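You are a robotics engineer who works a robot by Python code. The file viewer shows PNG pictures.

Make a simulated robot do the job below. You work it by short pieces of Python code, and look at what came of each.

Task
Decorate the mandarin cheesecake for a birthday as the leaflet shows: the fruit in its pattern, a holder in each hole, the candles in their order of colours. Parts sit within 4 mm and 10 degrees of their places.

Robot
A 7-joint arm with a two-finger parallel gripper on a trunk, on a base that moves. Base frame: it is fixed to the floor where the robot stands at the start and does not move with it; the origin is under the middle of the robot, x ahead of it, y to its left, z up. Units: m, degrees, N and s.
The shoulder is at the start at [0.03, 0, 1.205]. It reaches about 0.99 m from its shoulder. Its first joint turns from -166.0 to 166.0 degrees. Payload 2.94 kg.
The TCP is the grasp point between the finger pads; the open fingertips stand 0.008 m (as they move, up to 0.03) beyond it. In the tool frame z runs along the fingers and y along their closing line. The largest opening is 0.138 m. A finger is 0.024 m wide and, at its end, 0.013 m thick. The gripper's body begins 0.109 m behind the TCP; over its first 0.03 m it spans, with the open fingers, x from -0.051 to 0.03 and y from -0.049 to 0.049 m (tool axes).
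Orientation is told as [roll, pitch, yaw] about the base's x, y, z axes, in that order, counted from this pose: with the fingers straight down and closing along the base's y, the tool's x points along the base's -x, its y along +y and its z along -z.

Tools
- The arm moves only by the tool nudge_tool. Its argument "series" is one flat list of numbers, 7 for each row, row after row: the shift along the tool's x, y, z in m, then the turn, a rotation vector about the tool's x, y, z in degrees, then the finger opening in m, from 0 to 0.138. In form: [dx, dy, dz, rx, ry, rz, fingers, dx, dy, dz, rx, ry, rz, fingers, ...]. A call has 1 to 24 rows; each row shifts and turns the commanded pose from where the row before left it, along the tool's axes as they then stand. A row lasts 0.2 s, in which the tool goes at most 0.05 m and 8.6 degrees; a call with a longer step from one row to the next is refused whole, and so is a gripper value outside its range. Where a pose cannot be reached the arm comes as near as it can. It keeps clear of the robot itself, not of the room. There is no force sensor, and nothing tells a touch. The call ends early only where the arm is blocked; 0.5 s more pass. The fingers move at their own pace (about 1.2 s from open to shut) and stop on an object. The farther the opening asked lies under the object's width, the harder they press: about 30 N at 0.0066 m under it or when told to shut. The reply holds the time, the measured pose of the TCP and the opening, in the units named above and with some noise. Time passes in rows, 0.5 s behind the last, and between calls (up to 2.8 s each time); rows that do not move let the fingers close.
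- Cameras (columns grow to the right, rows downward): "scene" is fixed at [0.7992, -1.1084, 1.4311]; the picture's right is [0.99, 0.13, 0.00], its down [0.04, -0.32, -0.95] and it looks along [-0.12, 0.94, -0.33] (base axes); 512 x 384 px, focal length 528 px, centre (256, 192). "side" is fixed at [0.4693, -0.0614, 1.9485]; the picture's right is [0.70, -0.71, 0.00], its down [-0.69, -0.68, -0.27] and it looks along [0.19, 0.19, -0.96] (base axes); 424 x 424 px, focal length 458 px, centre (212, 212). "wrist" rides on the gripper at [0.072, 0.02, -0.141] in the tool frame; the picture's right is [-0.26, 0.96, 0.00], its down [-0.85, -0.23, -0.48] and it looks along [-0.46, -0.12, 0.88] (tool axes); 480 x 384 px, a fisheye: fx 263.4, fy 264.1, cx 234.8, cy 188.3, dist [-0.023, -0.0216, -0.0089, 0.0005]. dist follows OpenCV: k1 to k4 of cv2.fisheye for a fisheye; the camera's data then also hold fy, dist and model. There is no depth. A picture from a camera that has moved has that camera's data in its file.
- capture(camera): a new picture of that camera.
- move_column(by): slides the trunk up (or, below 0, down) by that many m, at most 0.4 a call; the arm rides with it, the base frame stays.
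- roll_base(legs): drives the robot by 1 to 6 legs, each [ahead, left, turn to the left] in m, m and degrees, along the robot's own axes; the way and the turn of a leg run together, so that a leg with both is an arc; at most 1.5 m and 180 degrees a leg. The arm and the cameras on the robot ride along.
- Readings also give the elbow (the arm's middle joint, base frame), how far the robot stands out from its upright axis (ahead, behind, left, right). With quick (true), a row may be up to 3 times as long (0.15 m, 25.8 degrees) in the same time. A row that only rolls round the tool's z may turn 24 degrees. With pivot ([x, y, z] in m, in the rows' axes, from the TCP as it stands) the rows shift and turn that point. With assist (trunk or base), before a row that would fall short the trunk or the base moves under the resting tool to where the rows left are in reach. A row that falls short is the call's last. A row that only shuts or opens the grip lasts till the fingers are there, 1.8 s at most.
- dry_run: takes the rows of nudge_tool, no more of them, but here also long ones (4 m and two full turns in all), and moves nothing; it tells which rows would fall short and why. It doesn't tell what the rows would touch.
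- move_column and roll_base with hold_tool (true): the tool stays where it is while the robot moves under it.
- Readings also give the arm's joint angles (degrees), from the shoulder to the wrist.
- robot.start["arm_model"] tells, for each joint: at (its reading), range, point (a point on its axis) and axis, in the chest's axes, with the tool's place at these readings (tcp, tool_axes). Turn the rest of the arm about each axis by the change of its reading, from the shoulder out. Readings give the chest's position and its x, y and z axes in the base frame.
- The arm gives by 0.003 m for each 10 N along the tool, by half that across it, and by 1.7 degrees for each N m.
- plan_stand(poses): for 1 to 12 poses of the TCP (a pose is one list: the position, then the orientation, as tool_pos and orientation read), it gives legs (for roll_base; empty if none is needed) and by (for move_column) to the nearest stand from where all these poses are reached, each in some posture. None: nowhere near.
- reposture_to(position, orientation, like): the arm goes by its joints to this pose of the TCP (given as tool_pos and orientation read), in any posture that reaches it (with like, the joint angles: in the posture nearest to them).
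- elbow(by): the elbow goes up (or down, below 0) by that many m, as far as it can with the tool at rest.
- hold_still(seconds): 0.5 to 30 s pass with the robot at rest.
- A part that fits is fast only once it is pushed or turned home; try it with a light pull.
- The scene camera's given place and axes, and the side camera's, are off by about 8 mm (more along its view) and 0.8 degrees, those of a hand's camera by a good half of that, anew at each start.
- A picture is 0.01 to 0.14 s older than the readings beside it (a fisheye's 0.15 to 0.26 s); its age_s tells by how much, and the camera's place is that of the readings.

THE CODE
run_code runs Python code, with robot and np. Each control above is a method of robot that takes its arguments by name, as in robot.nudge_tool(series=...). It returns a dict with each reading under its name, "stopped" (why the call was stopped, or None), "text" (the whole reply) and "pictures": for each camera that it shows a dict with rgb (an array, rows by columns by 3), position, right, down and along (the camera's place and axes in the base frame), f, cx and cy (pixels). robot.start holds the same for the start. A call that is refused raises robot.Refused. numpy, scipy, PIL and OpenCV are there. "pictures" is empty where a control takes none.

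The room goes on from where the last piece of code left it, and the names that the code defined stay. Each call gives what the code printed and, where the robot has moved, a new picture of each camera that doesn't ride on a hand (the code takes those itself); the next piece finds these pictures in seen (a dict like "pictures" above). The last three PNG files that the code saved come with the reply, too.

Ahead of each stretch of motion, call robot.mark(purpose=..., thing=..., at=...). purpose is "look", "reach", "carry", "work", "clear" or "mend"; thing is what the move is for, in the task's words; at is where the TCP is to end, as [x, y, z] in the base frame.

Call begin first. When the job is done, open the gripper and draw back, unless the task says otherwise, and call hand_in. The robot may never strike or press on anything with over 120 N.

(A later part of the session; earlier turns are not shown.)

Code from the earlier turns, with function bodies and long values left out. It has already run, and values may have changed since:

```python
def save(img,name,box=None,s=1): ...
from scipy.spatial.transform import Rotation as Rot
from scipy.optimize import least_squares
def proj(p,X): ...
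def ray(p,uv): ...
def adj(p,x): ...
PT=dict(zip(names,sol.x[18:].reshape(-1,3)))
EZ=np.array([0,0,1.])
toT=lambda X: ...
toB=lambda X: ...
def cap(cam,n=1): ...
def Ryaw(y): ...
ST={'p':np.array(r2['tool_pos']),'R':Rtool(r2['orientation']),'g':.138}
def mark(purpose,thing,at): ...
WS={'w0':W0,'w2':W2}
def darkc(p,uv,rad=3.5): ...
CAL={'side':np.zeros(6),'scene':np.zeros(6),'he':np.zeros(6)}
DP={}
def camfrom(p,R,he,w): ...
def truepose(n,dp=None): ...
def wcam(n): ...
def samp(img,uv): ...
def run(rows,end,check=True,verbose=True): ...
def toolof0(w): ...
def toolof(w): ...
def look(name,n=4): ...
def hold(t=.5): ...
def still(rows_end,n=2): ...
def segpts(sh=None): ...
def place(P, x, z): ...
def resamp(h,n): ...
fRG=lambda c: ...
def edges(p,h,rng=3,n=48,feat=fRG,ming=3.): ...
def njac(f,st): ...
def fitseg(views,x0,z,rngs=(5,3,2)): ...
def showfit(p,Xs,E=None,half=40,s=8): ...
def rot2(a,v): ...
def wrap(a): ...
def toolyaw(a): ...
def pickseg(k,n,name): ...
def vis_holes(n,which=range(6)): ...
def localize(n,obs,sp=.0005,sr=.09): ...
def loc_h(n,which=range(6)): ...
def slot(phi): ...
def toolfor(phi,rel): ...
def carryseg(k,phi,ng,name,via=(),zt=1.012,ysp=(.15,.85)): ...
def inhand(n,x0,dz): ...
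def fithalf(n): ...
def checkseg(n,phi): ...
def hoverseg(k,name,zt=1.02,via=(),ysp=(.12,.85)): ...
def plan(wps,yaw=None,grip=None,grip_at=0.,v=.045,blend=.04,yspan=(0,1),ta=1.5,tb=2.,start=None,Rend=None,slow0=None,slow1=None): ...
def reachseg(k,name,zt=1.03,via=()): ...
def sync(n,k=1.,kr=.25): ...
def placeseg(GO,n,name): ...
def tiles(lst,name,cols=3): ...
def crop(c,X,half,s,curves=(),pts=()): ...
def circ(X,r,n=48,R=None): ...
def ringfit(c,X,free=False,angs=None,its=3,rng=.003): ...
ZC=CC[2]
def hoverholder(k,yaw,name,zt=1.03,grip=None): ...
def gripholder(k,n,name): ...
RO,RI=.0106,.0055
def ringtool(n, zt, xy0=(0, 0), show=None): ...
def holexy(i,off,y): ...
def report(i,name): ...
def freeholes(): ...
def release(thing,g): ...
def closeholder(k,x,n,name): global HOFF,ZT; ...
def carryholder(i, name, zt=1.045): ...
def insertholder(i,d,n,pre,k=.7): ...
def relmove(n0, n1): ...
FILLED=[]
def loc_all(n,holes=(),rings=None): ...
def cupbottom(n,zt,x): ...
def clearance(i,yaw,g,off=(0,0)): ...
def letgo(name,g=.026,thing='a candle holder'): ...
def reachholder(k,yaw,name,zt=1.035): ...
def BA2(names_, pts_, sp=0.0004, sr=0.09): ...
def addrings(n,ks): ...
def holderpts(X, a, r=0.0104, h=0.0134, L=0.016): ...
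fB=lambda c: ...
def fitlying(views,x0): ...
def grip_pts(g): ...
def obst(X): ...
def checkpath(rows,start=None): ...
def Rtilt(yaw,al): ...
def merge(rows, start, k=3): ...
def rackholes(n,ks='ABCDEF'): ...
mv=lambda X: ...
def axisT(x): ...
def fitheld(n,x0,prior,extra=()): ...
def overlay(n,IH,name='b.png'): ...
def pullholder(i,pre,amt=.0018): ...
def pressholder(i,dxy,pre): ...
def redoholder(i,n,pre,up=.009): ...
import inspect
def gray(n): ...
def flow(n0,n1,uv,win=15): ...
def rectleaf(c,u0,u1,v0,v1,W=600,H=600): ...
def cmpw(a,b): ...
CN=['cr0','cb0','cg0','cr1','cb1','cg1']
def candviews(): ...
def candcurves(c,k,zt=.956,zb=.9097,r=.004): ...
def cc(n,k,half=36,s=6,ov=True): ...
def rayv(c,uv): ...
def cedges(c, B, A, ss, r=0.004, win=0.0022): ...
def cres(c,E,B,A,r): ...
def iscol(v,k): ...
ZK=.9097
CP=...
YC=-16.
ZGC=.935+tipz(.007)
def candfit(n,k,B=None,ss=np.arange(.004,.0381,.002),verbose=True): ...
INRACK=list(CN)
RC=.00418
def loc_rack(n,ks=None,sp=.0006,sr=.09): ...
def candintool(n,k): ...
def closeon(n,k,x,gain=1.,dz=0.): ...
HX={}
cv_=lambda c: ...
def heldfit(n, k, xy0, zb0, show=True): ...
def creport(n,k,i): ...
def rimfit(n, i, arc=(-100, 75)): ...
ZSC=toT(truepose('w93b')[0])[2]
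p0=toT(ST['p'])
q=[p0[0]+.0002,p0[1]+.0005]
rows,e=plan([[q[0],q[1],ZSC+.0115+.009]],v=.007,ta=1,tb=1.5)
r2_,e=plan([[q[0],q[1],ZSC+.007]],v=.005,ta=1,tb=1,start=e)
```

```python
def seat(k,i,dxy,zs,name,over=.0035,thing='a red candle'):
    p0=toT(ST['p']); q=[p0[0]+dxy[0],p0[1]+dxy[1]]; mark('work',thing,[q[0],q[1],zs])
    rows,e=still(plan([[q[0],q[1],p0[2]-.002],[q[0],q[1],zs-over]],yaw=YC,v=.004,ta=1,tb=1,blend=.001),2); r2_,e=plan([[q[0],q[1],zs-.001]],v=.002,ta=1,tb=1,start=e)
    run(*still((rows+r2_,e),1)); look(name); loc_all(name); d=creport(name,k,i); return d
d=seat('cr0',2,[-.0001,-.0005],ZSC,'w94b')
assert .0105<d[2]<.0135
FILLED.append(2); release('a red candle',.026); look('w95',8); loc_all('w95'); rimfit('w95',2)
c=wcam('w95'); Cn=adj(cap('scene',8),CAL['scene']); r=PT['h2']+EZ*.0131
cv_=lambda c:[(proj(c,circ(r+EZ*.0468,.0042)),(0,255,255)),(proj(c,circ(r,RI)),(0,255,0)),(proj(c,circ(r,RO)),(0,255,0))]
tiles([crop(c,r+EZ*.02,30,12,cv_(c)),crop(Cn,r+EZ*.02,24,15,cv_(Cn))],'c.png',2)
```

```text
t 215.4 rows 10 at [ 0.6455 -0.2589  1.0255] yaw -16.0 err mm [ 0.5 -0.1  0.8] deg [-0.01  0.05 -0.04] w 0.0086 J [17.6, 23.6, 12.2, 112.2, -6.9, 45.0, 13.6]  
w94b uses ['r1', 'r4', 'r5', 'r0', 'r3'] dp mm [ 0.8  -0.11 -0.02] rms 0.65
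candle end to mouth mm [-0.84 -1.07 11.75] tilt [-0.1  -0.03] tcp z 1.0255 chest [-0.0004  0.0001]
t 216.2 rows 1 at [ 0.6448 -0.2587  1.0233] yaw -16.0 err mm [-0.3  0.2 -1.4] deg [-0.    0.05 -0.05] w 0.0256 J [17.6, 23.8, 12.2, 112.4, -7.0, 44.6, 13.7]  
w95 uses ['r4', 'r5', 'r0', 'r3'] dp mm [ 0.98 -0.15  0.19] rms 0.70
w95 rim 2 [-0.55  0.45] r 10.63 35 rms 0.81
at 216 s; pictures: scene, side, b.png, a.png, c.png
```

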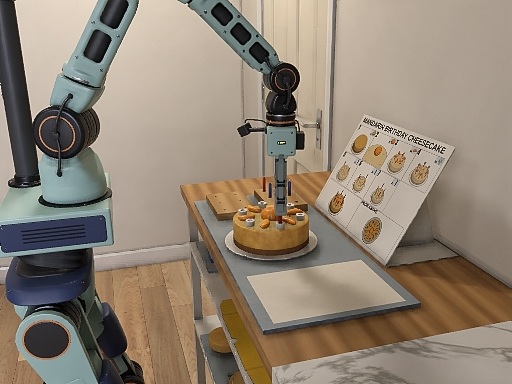

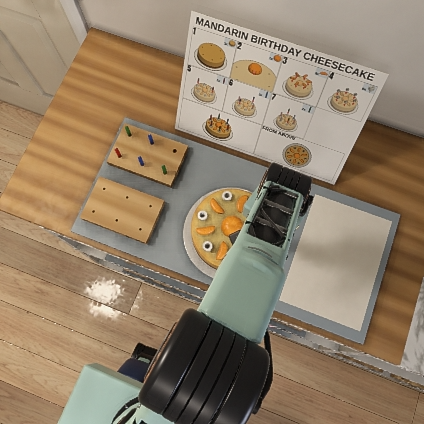

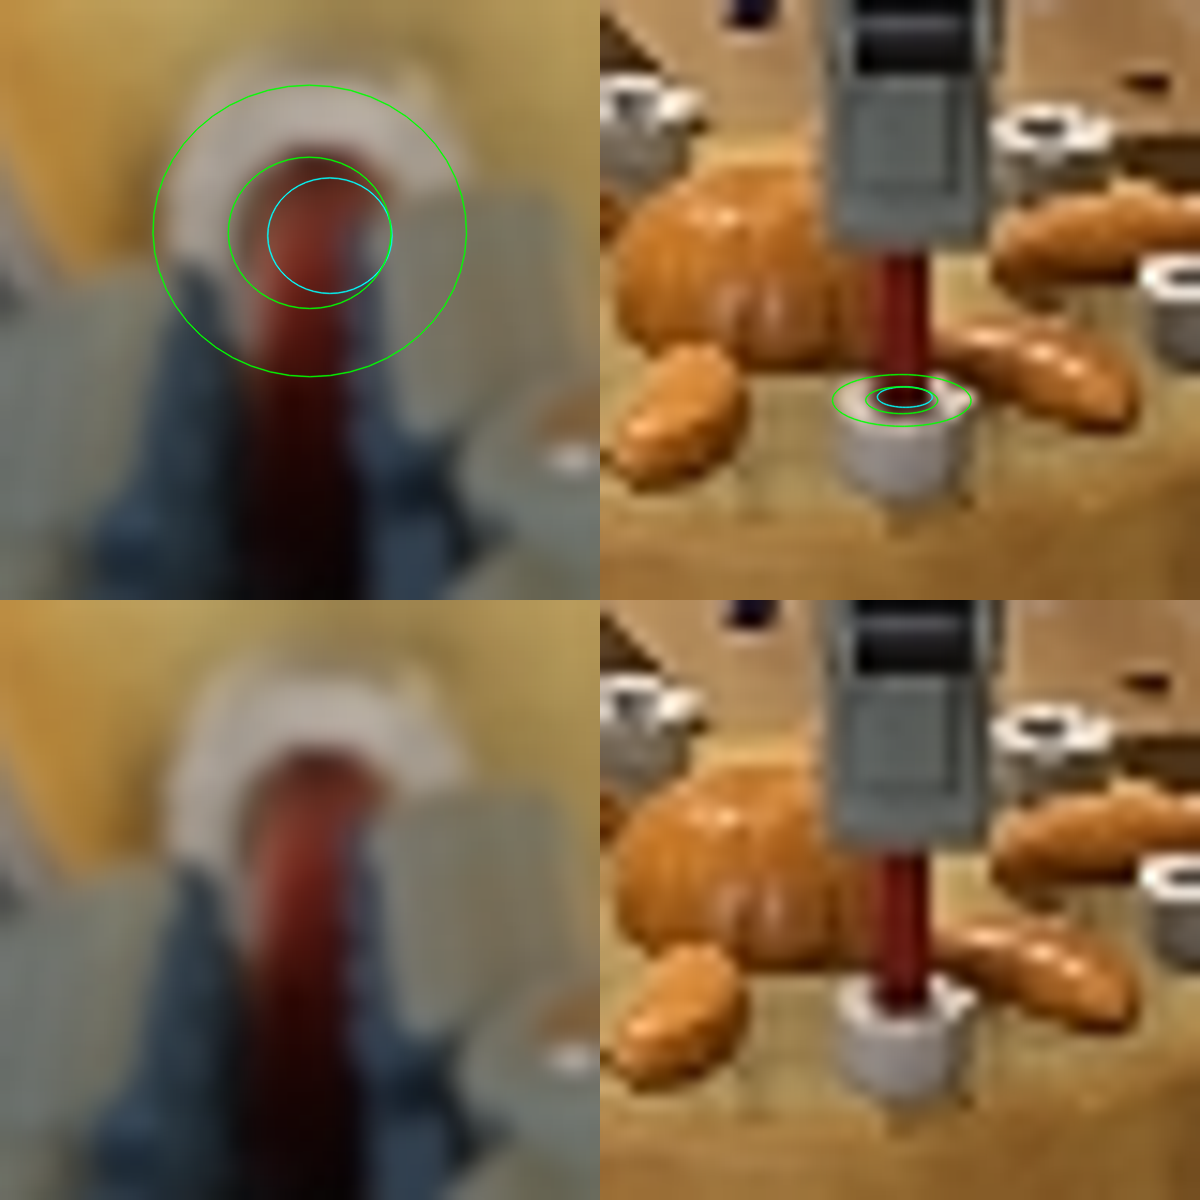

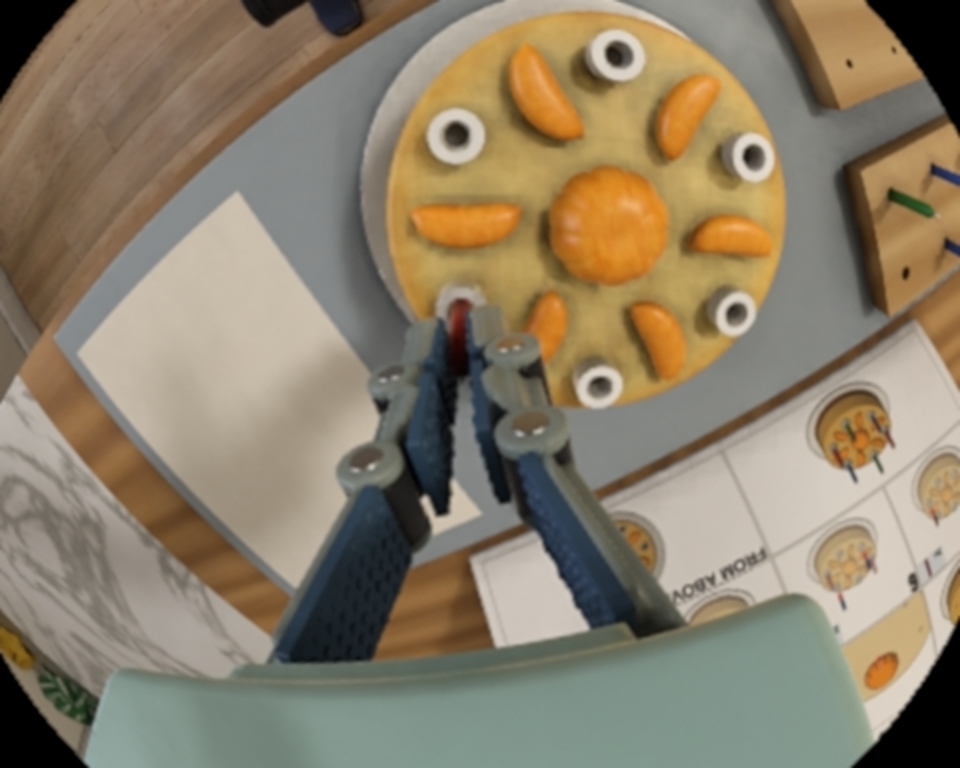

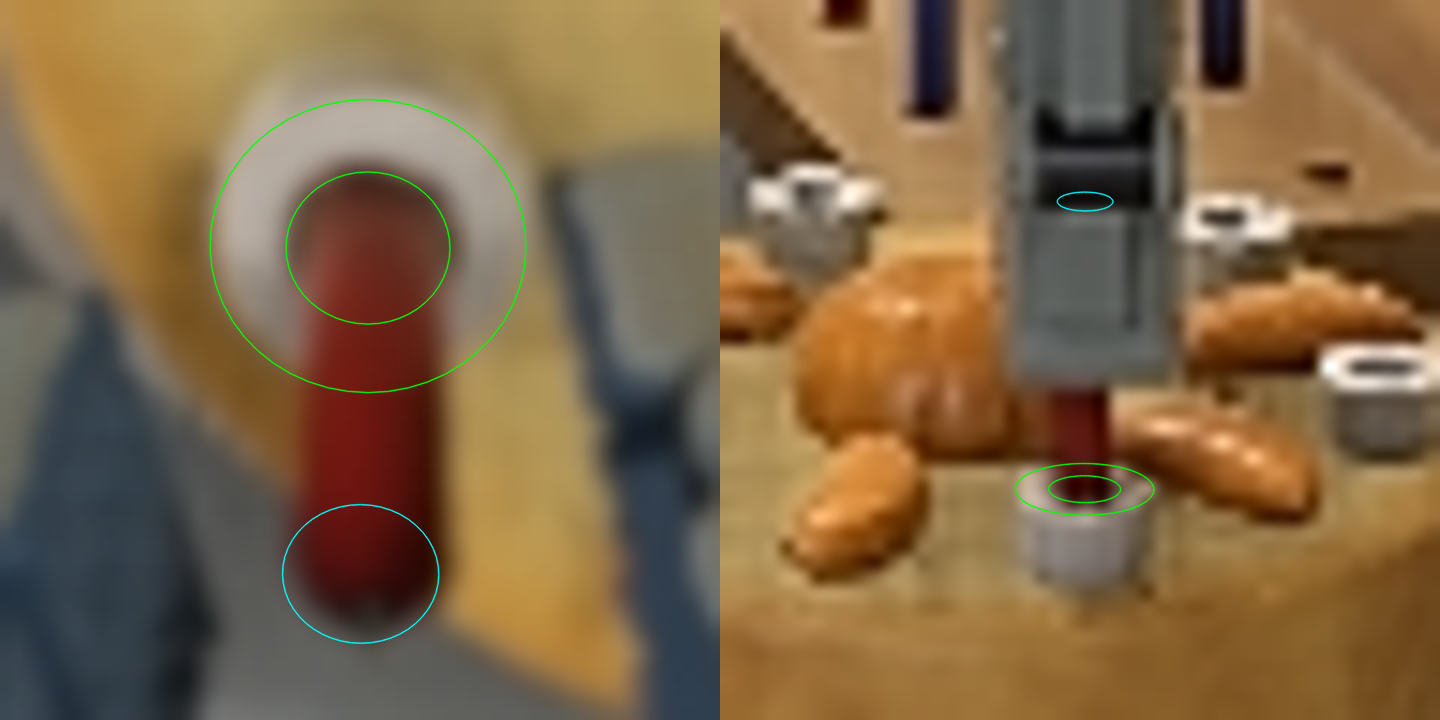

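```python
def clearance(rows,held=None,skip=(),start=None):
    st=start or ST; p=st['p'].copy(); R=st['R'].copy(); out={}
    obs=[('P%d'%i,toT(PT['h%d'%i])[:2],1.025) for i in FILLED]+[(k,np.array(CP[k]),.962) for k in INRACK]
    for r in rows:
        for f in (.5,1):
            q=p+R@np.array(r[:3])*f; G=grip_pts(r[6])
            if held: G=np.r_[G,[[0,0,z] for z in np.arange(.03,held+.001,.005)]]
            X=toT(q+G@R.T)
            for k,xy,zt in obs:
                d=np.hypot(np.maximum(np.linalg.norm(X[:,:2]-xy,axis=1)-.0045,0),np.maximum(X[:,2]-zt,0)).min(); out.setdefault(k,[]).append(d)
            out.setdefault('cake',[]).append(obst(toB(X))['cake']); out.setdefault('leaf',[]).append(obst(toB(X))['leaf'])
        p=p+R@np.array(r[:3]); R=R@Rot.from_rotvec(np.radians(r[3:6])).as_matrix()
    print({k:int(min(v)*1e3) for k,v in out.items()}); return out
def fetch(k,prev,name,thing,zup=1.085,zarr=1.06):
    sync(prev,.4,.3); p0=toT(ST['p']); q=CP[k]
    rows,e=still(plan([[p0[0],p0[1],zup],[q[0],q[1],zarr],[q[0],q[1],ZGC+.0005]],yaw=YC,v=.04,blend=[(.022,.05),(.06,.055)],ta=1.5,tb=2.5,slow0=(.012,.014),slow1=(.02,.012)),2)
    print(len(rows)); o=clearance(rows); assert min(min(v) for v in o.values())>.005
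    mark('reach',thing,[q[0],q[1],ZGC]); run(rows,e); look(name); loc_rack(name); x=candintool(name,k)
    c=wcam(name); save(c['rgb'],'a.png',None,2); tiles([cc(name,k,36,10)],'b.png',1); return x
x=fetch('cr1','w95','w96','a red candle')
```

```text
20
{'P2': 7, 'cb0': 53, 'cg0': 37, 'cr1': 8, 'cb1': 16, 'cg1': 75, 'cake': 24, 'leaf': 120}
t 220.3 rows 20 at [0.7223 0.1307 0.9619] yaw -16.0 err mm [-2.  -0.9 -1.9] deg [-0.02  0.07 -0.05] w 0.0256 J [-23.1, 52.3, 17.2, 73.4, -16.2, 56.8, 58.0]  
w96 uses {'cb0': 16, 'cr1': 26, 'cb1': 20, 'cg1': 26} dp mm [-0.26 -0.41  0.  ] deg [ 0.01 -0.    0.03] rms 0.53
cr1 in tool mm [-1.94  1.91 19.11] tilt [-0.11 -0.05] tcp [0.7219 0.1303 0.9621]
at 220 s; pictures: scene, side, a.png, b.png
```

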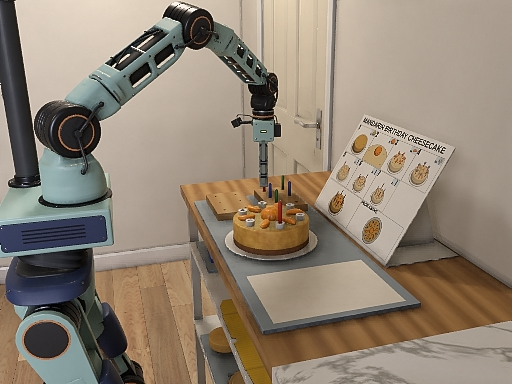

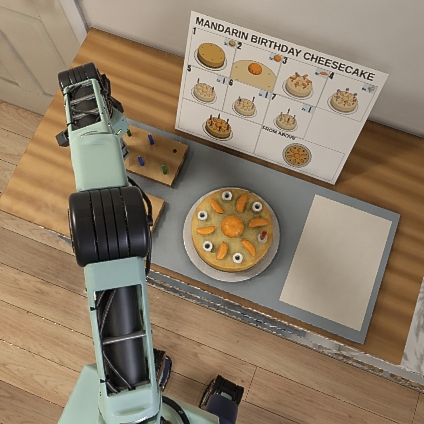

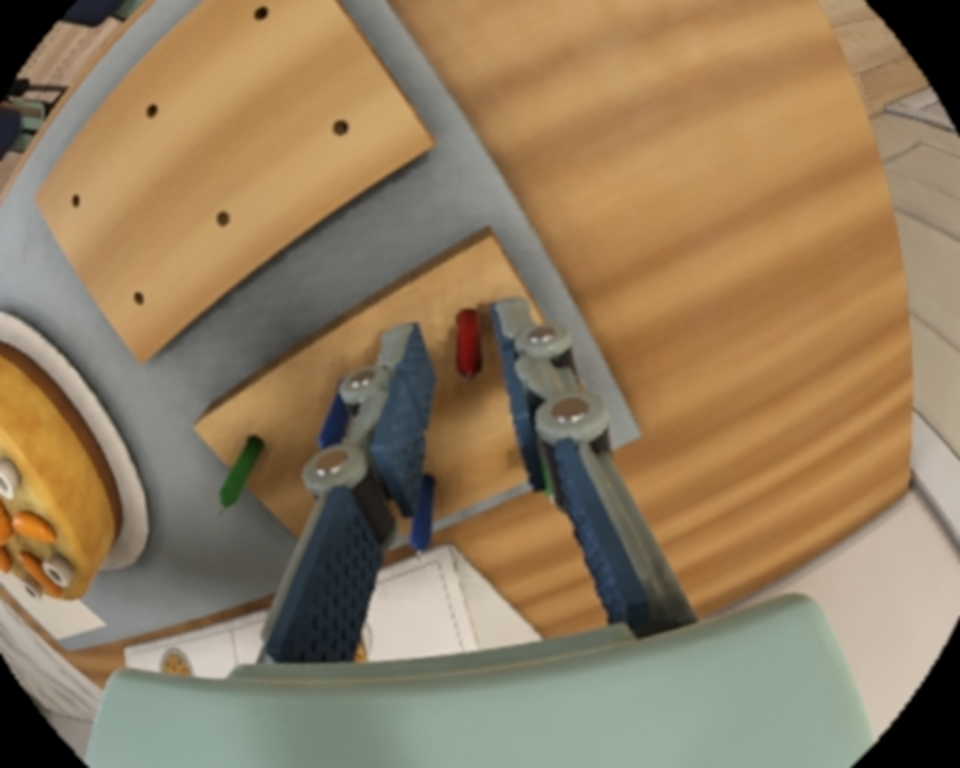

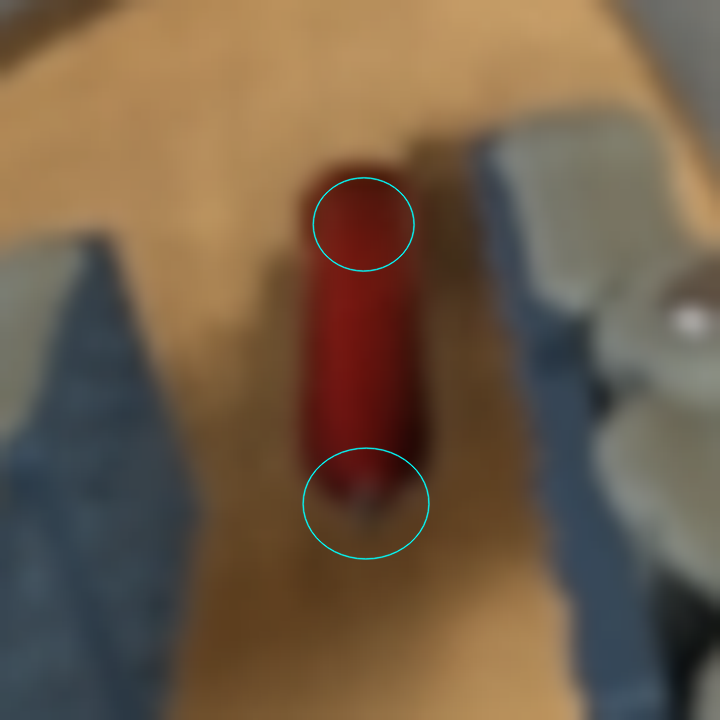

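```python
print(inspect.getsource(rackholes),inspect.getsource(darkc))
closeon('w96','cr1',x,.9,.0007); INRACK.remove('cr1'); look('w97'); loc_rack('w97'); x=candintool('w97','cr1')
c=wcam('w97'); Cn=adj(cap('scene',8),CAL['scene']); tiles([cc('w97','cr1',36,10),cc(Cn,'cr1',24,15)],'b.png',2)
```

```text
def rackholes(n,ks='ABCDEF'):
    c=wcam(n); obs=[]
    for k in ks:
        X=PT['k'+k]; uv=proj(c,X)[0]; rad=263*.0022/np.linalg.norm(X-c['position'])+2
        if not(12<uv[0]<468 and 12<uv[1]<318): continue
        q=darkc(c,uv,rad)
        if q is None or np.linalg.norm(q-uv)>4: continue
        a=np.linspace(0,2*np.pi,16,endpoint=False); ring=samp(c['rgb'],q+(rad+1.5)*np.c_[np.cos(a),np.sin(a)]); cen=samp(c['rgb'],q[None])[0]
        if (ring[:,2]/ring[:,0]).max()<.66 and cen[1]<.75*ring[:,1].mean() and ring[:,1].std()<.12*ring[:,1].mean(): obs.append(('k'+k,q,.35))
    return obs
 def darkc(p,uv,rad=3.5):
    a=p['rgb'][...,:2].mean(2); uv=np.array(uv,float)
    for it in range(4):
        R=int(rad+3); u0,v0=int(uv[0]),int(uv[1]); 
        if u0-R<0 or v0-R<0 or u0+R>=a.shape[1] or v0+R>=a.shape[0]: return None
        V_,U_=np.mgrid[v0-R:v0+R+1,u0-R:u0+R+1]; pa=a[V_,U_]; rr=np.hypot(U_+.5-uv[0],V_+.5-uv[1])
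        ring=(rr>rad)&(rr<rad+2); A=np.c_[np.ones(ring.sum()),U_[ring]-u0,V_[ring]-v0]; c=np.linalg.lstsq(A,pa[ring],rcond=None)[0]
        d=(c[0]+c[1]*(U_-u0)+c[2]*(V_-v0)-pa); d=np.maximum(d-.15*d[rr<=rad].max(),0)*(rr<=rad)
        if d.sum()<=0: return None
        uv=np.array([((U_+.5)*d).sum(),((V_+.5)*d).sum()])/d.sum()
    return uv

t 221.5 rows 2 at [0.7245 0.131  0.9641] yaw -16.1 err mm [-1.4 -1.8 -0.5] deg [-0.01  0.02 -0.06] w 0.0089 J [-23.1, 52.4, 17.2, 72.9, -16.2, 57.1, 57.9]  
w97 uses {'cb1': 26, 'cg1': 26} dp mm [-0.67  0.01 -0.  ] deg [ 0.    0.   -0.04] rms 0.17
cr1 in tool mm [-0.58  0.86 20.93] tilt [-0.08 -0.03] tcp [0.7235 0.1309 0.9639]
at 222 s; pictures: scene, side, b.png
```

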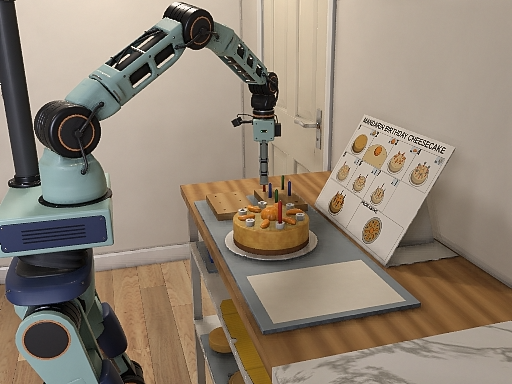

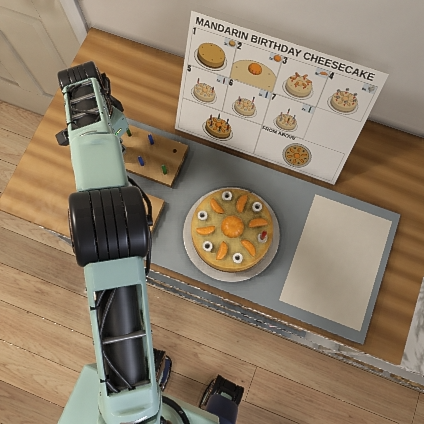

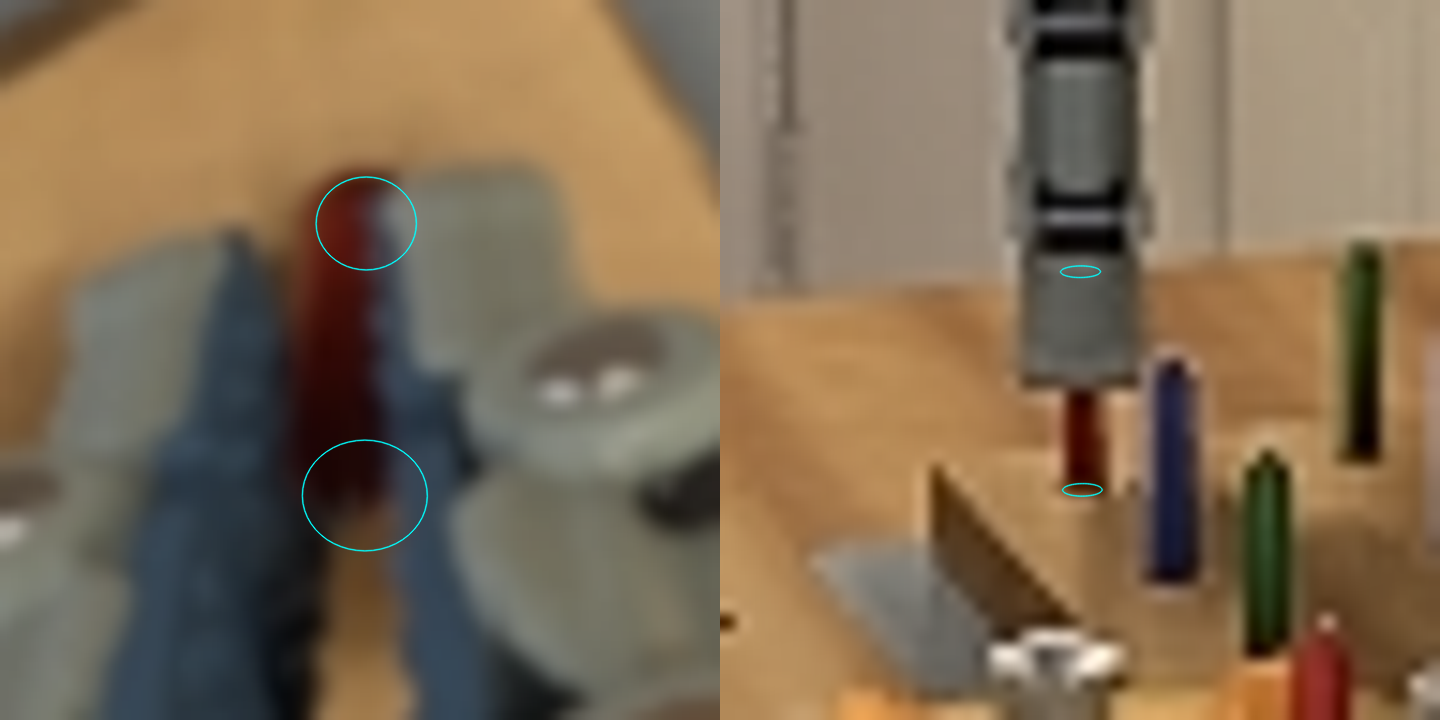

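```python
def loc_rack(n,ks=None,sp=.0006,sr=.09):
    ks=INRACK if ks is None else ks; p0,R0=toolof(WS[n]); DP[n]=np.zeros(6)
    for it in range(2):
        c=wcam(n); Es={}
        for k in ks:
            B=toB(CP[k]+[ZK]); v=B+EZ*.02-c['position']
            if np.degrees(np.arccos(-v[2]/np.linalg.norm(v)))<9: continue
            E=[e for e in cedges(c,B,EZ,np.arange(.012,.0361,.002)) if iscol(e[3],k)]
            ss=set(e[2] for e in E if e[1]>0)&set(e[2] for e in E if e[1]<0); E=[e for e in E if e[2] in ss]
            if len(E)>=10: Es[k]=E
        obs=rackholes(n)
        for k in CN:
            if k in INRACK: continue
            PT['e'+k]=toB(CP[k]+[ZK]); X=PT['e'+k]; uv=proj(c,X)[0]; rad=263*.0048/np.linalg.norm(X-c['position'])+2
            if not(15<uv[0]<465 and 15<uv[1]<315): continue
            q=darkc(c,uv,rad)
            if q is None or np.linalg.norm(q-uv)>3: continue
            a=np.linspace(0,2*np.pi,16,endpoint=False); ring=samp(c['rgb'],q+(rad+1.5)*np.c_[np.cos(a),np.sin(a)]); cen=samp(c['rgb'],q[None])[0]
            if (ring[:,2]/ring[:,0]).max()<.66 and cen[1]<.6*ring[:,1].mean() and ring[:,1].std()<.12*ring[:,1].mean(): obs.append(('e'+k,q,.5))
        def f(x):
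            c=camfrom(p0+x[:3],Rot.from_rotvec(x[3:6]).as_matrix()@R0,CAL['he'],WS[n]); out=[(proj(c,PT[k])[0]-q)/sg for k,q,sg in obs]
            for k,E in Es.items():
                d=ray(c,np.array([e[0] for e in E])); nrm=np.cross(d,EZ); nrm/=np.linalg.norm(nrm,axis=1)[:,None]
                r=nrm@(c['position']-toB(CP[k]+[ZK]))-np.array([e[1] for e in E])*RC; out.append(r/.00015/np.sqrt(len(E)/2))
            return np.r_[np.concatenate(out),x[:3]/sp,x[3:]/np.radians(sr)]
        s=least_squares(f,DP[n],x_scale=.001,loss='soft_l1',f_scale=2); DP[n]=s.x
    print(n,'uses',{k:len(E) for k,E in Es.items()},[o[0] for o in obs],'dp mm',(toT(s.x[:3])*1e3).round(2),'deg',np.degrees(s.x[3:]).round(2),'rms %.2f'%np.sqrt(np.mean(s.fun[:-6]**2)))
loc_rack('w97'); x=candintool('w97','cr1')
def carry(k,i,n,name,thing,x,ztr=.995,via=None,hov=.0045):
    p,R=truepose(n); HX[k]=dict(xy=np.array([x[0],0.]),zr=toT(p)[2]-ZK); zb=HX[k]['zb']=HX[k]['zr']+.017
    sync(n,.3,.3); p0=toT(ST['p']); r=PT['r%d'%i]; tg=toT(r-Ryaw(YC)@np.r_[HX[k]['xy'],0]); zh=tg[2]+hov+zb
    wps=[[p0[0],p0[1],ztr+zb]]+([[v[0],v[1],ztr+zb] for v in via] if via else [])+[[tg[0],tg[1],ztr+zb],[tg[0],tg[1],zh]]
    bl=[(.035,.06)]+[(.05,.05)]*(len(wps)-3)+[(.04,min(.03,ztr+zb-zh-.004))]
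    rows,e=still(plan(wps,yaw=YC,v=.04,blend=bl,ta=1.5,tb=2.5,slow0=(.02,.0055),slow1=(.01,.009)),2)
    print(len(rows)); o=clearance(rows,zb); assert min(min(v) for kk,v in o.items() if kk!='cake')>.012 and min(o['cake'][:-8])>.008
    mark('carry',thing,[tg[0],tg[1],tg[2]-.0115+zb]); run(rows,e); look(name); loc_all(name); return hovercheck(name,k,i)
def hovercheck(name,k,i):
    c=wcam(name); p,R=truepose(name); h=HX[k]; B=p+R@np.r_[h['xy'],h['zb']]; A=-R[:,2]
    E=[e+(ray(c,e[0])[0],) for e in cedges(c,B,A,np.arange(.001,.03,.001))]; r=cres(c,E,B,A,0)
    print('left edge mm',[round(x*1e3,1) for e,x in zip(E,r) if e[1]>0][::3],'right',[round(x*1e3,1) for e,x in zip(E,r) if e[1]<0][:4])
    return creport(name,k,i)
d=carry('cr1',5,'w97','w98','a red candle',x)
```

```text
w97 uses {'cb1': 26, 'cg1': 26} ['kA', 'kB', 'kC', 'kE', 'kF'] dp mm [-0.82  0.29 -0.37] deg [ 0.03  0.   -0.05] rms 0.17
cr1 in tool mm [-0.8   0.63 20.56] tilt [-0.06  0.  ] tcp [0.7234 0.1312 0.9636]
20
{'P2': 109, 'cb0': 55, 'cg0': 37, 'cb1': 28, 'cg1': 47, 'cake': 4, 'leaf': 114}
t 225.6 rows 20 at [ 0.6434 -0.1191  1.0435] yaw -16.0 err mm [-0.5 -1.3  0.1] deg [-0.03  0.07 -0.04] w 0.0089 J [2.6, 22.0, 15.9, 111.4, -8.0, 47.8, 32.7]  
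w98 uses ['r4', 'r3'] dp mm [0.33 0.27 0.01] rms 0.64
left edge mm [np.float64(4.2), np.float64(3.9), np.float64(3.6), np.float64(3.4), np.float64(3.4), np.float64(3.4), np.float64(3.5), np.float64(3.6), np.float64(3.8), np.float64(3.7)] right [np.float64(-4.5), np.float64(-4.3), np.float64(-4.0), np.float64(-3.6)]
candle end to mouth mm [ 0.32  1.3  -4.77] tilt [-0.09 -0.07] tcp z 1.0437 chest [0. 0.]
at 226 s; pictures: scene, side, b.png, a.png
```

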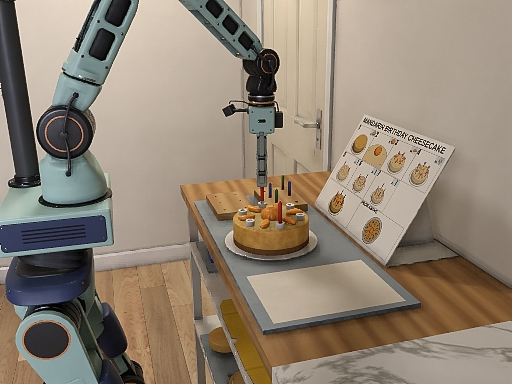

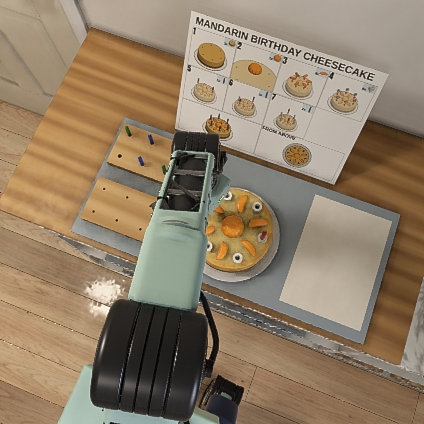

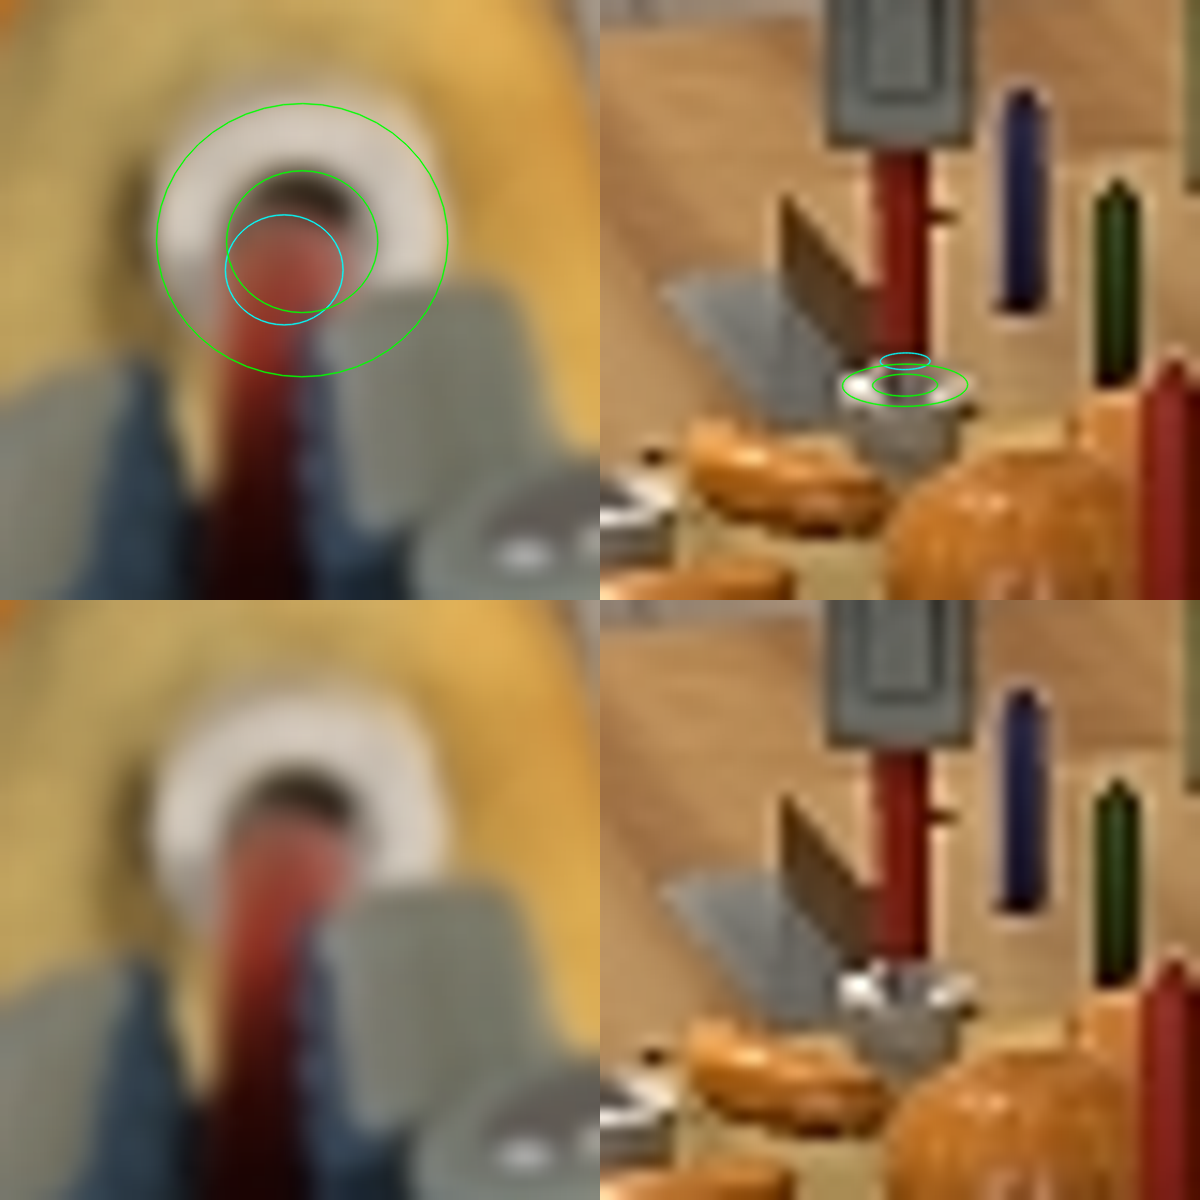

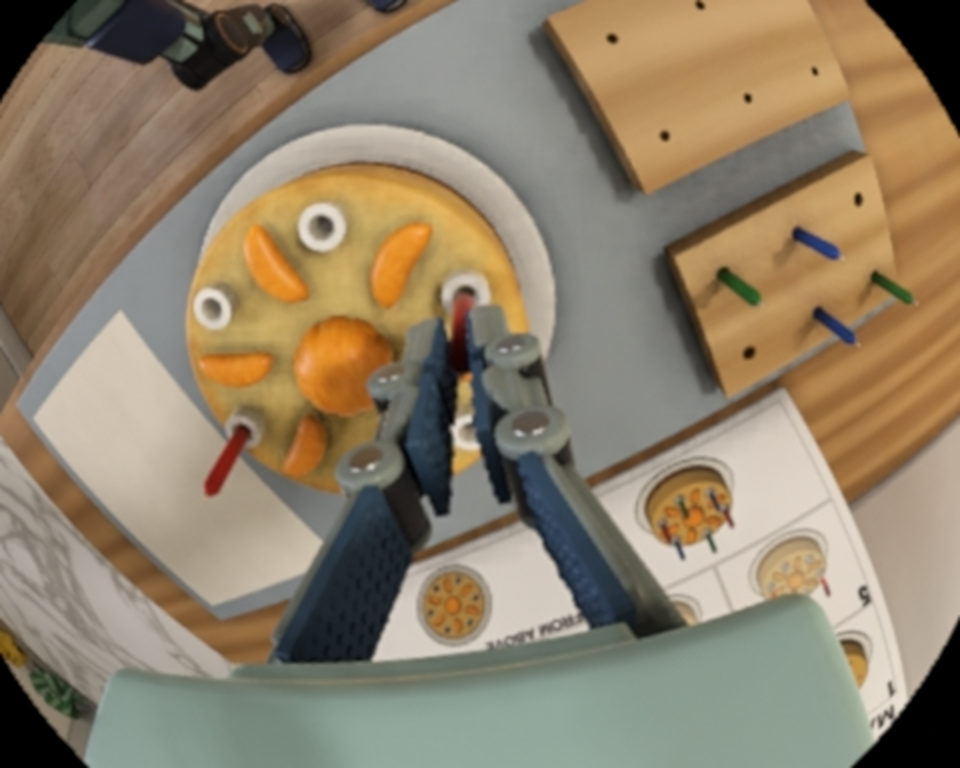

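```python
def enter(k,i,n,dxy,name,depth=.005):
    p0=toT(ST['p']); z=toT(truepose(n)[0])[2]; dz=(toT(PT['r%d'%i])[2]-depth+HX[k]['zb'])-z; q=[p0[0]+dxy[0],p0[1]+dxy[1]]
    run(*still(plan([[q[0],q[1],p0[2]-.002],[q[0],q[1],p0[2]+dz]],yaw=YC,v=.0035,ta=1,tb=1,blend=.001),2)); look(name); loc_all(name); return creport(name,k,i)
d=enter('cr1',5,'w98',[.0001,.0008],'w99a')
```

```text
t 226.9 rows 6 at [ 0.6433 -0.1186  1.0337] yaw -16.0 err mm [-0.6 -1.6  0.1] deg [-0.01  0.06 -0.03] w 0.0089 J [3.9, 23.3, 17.6, 111.8, -9.5, 46.4, 34.0]  
w99a uses ['r4', 'r3'] dp mm [ 0.95  0.59 -0.07] rms 0.74
candle end to mouth mm [-0.05  0.24  4.96] tilt [-0.08 -0.05] tcp z 1.0340 chest [0. 0.]
at 227 s; pictures: scene, side, b.png, a.png
```

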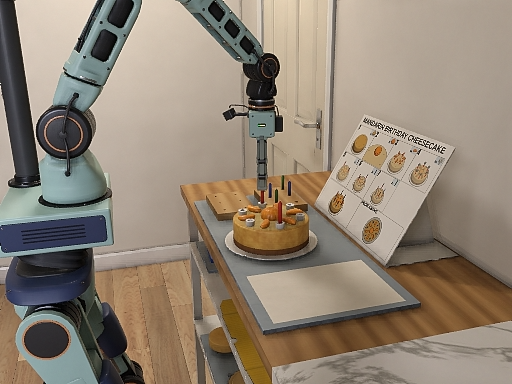

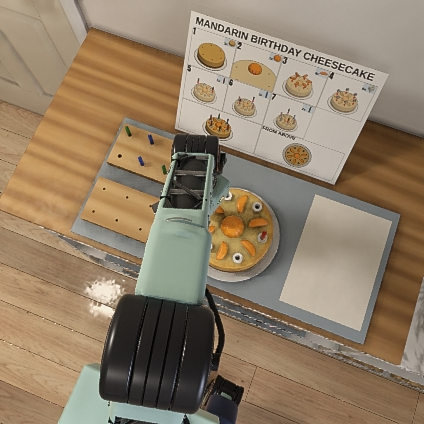

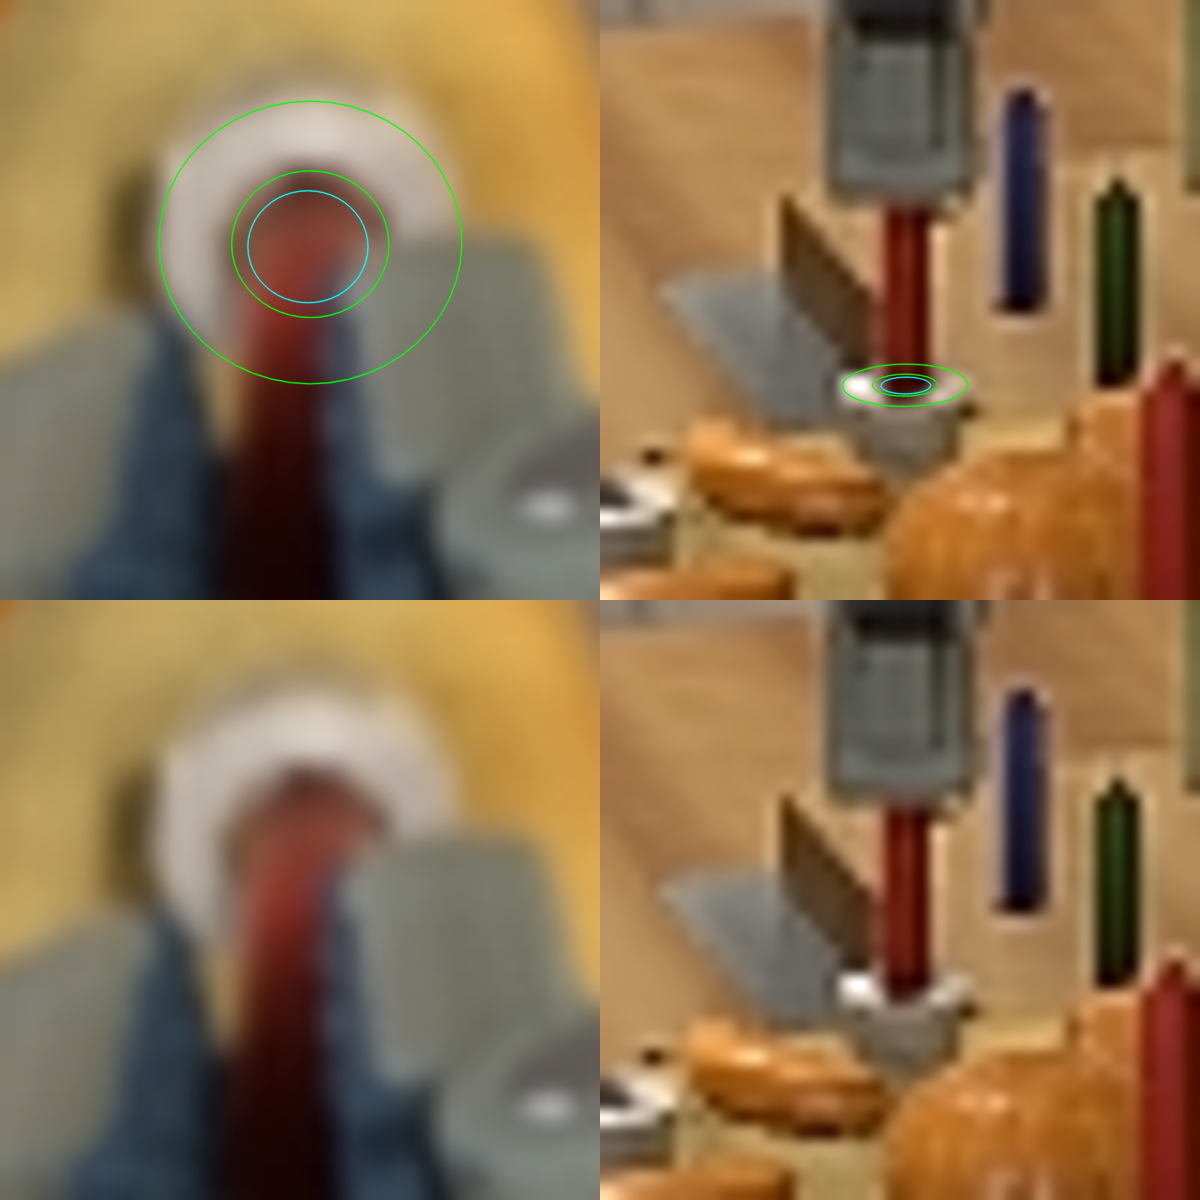

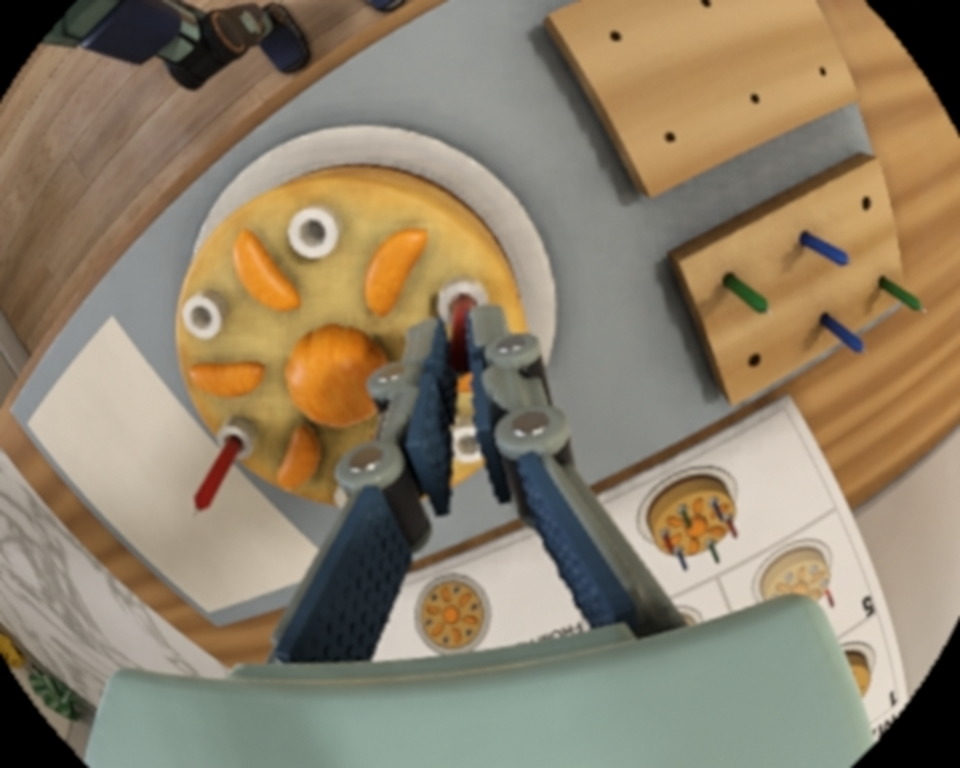

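```python
def finish(k,i,dxy,pre,thing):
    zs=ZC+.0131-.0117+HX[k]['zb']; d=seat(k,i,dxy,zs,pre+'b',over=.004,thing=thing)
    assert .0102<d[2]<.0138,d
    FILLED.append(i); release(thing,.026); look(pre+'c',8); loc_all(pre+'c')
    c=wcam(pre+'c'); Cn=adj(cap('scene',8),CAL['scene']); r=PT['h%d'%i]+EZ*.0131
    cv_=lambda c:[(proj(c,circ(r+EZ*.0468,.0042)),(0,255,255)),(proj(c,circ(r,RI)),(0,255,0)),(proj(c,circ(r,RO)),(0,255,0))]
    tiles([crop(c,r+EZ*.02,30,12,cv_(c)),crop(Cn,r+EZ*.02,24,15,cv_(Cn))],'a.png',2)
finish('cr1',5,[.0001,.0002],'w99','a red candle')
```

```text
t 229.0 rows 10 at [ 0.6447 -0.117   1.0274] yaw -16.0 err mm [ 0.6 -0.2  1.7] deg [ 0.02 -0.21 -0.04] w 0.0089 J [3.4, 23.8, 17.3, 112.1, -9.8, 45.3, 34.5]  
w99b uses ['r4', 'r3'] dp mm [ 0.22 -0.35  0.27] rms 0.50
candle end to mouth mm [-0.82 -0.71 11.22] tilt [ 0.18 -0.05] tcp z 1.0277 chest [-0.0001 -0.0002]
t 229.8 rows 1 at [ 0.6441 -0.117   1.0257] yaw -16.0 err mm [ 0.  -0.2 -0.1] deg [ 0.03  0.06 -0.04] w 0.0256 J [3.4, 24.1, 17.3, 112.1, -9.8, 45.2, 34.5]  
w99c uses ['r4', 'r0', 'r3'] dp mm [ 0.29 -0.15 -0.12] rms 0.67
at 230 s; pictures: scene, side, b.png, a.png
```

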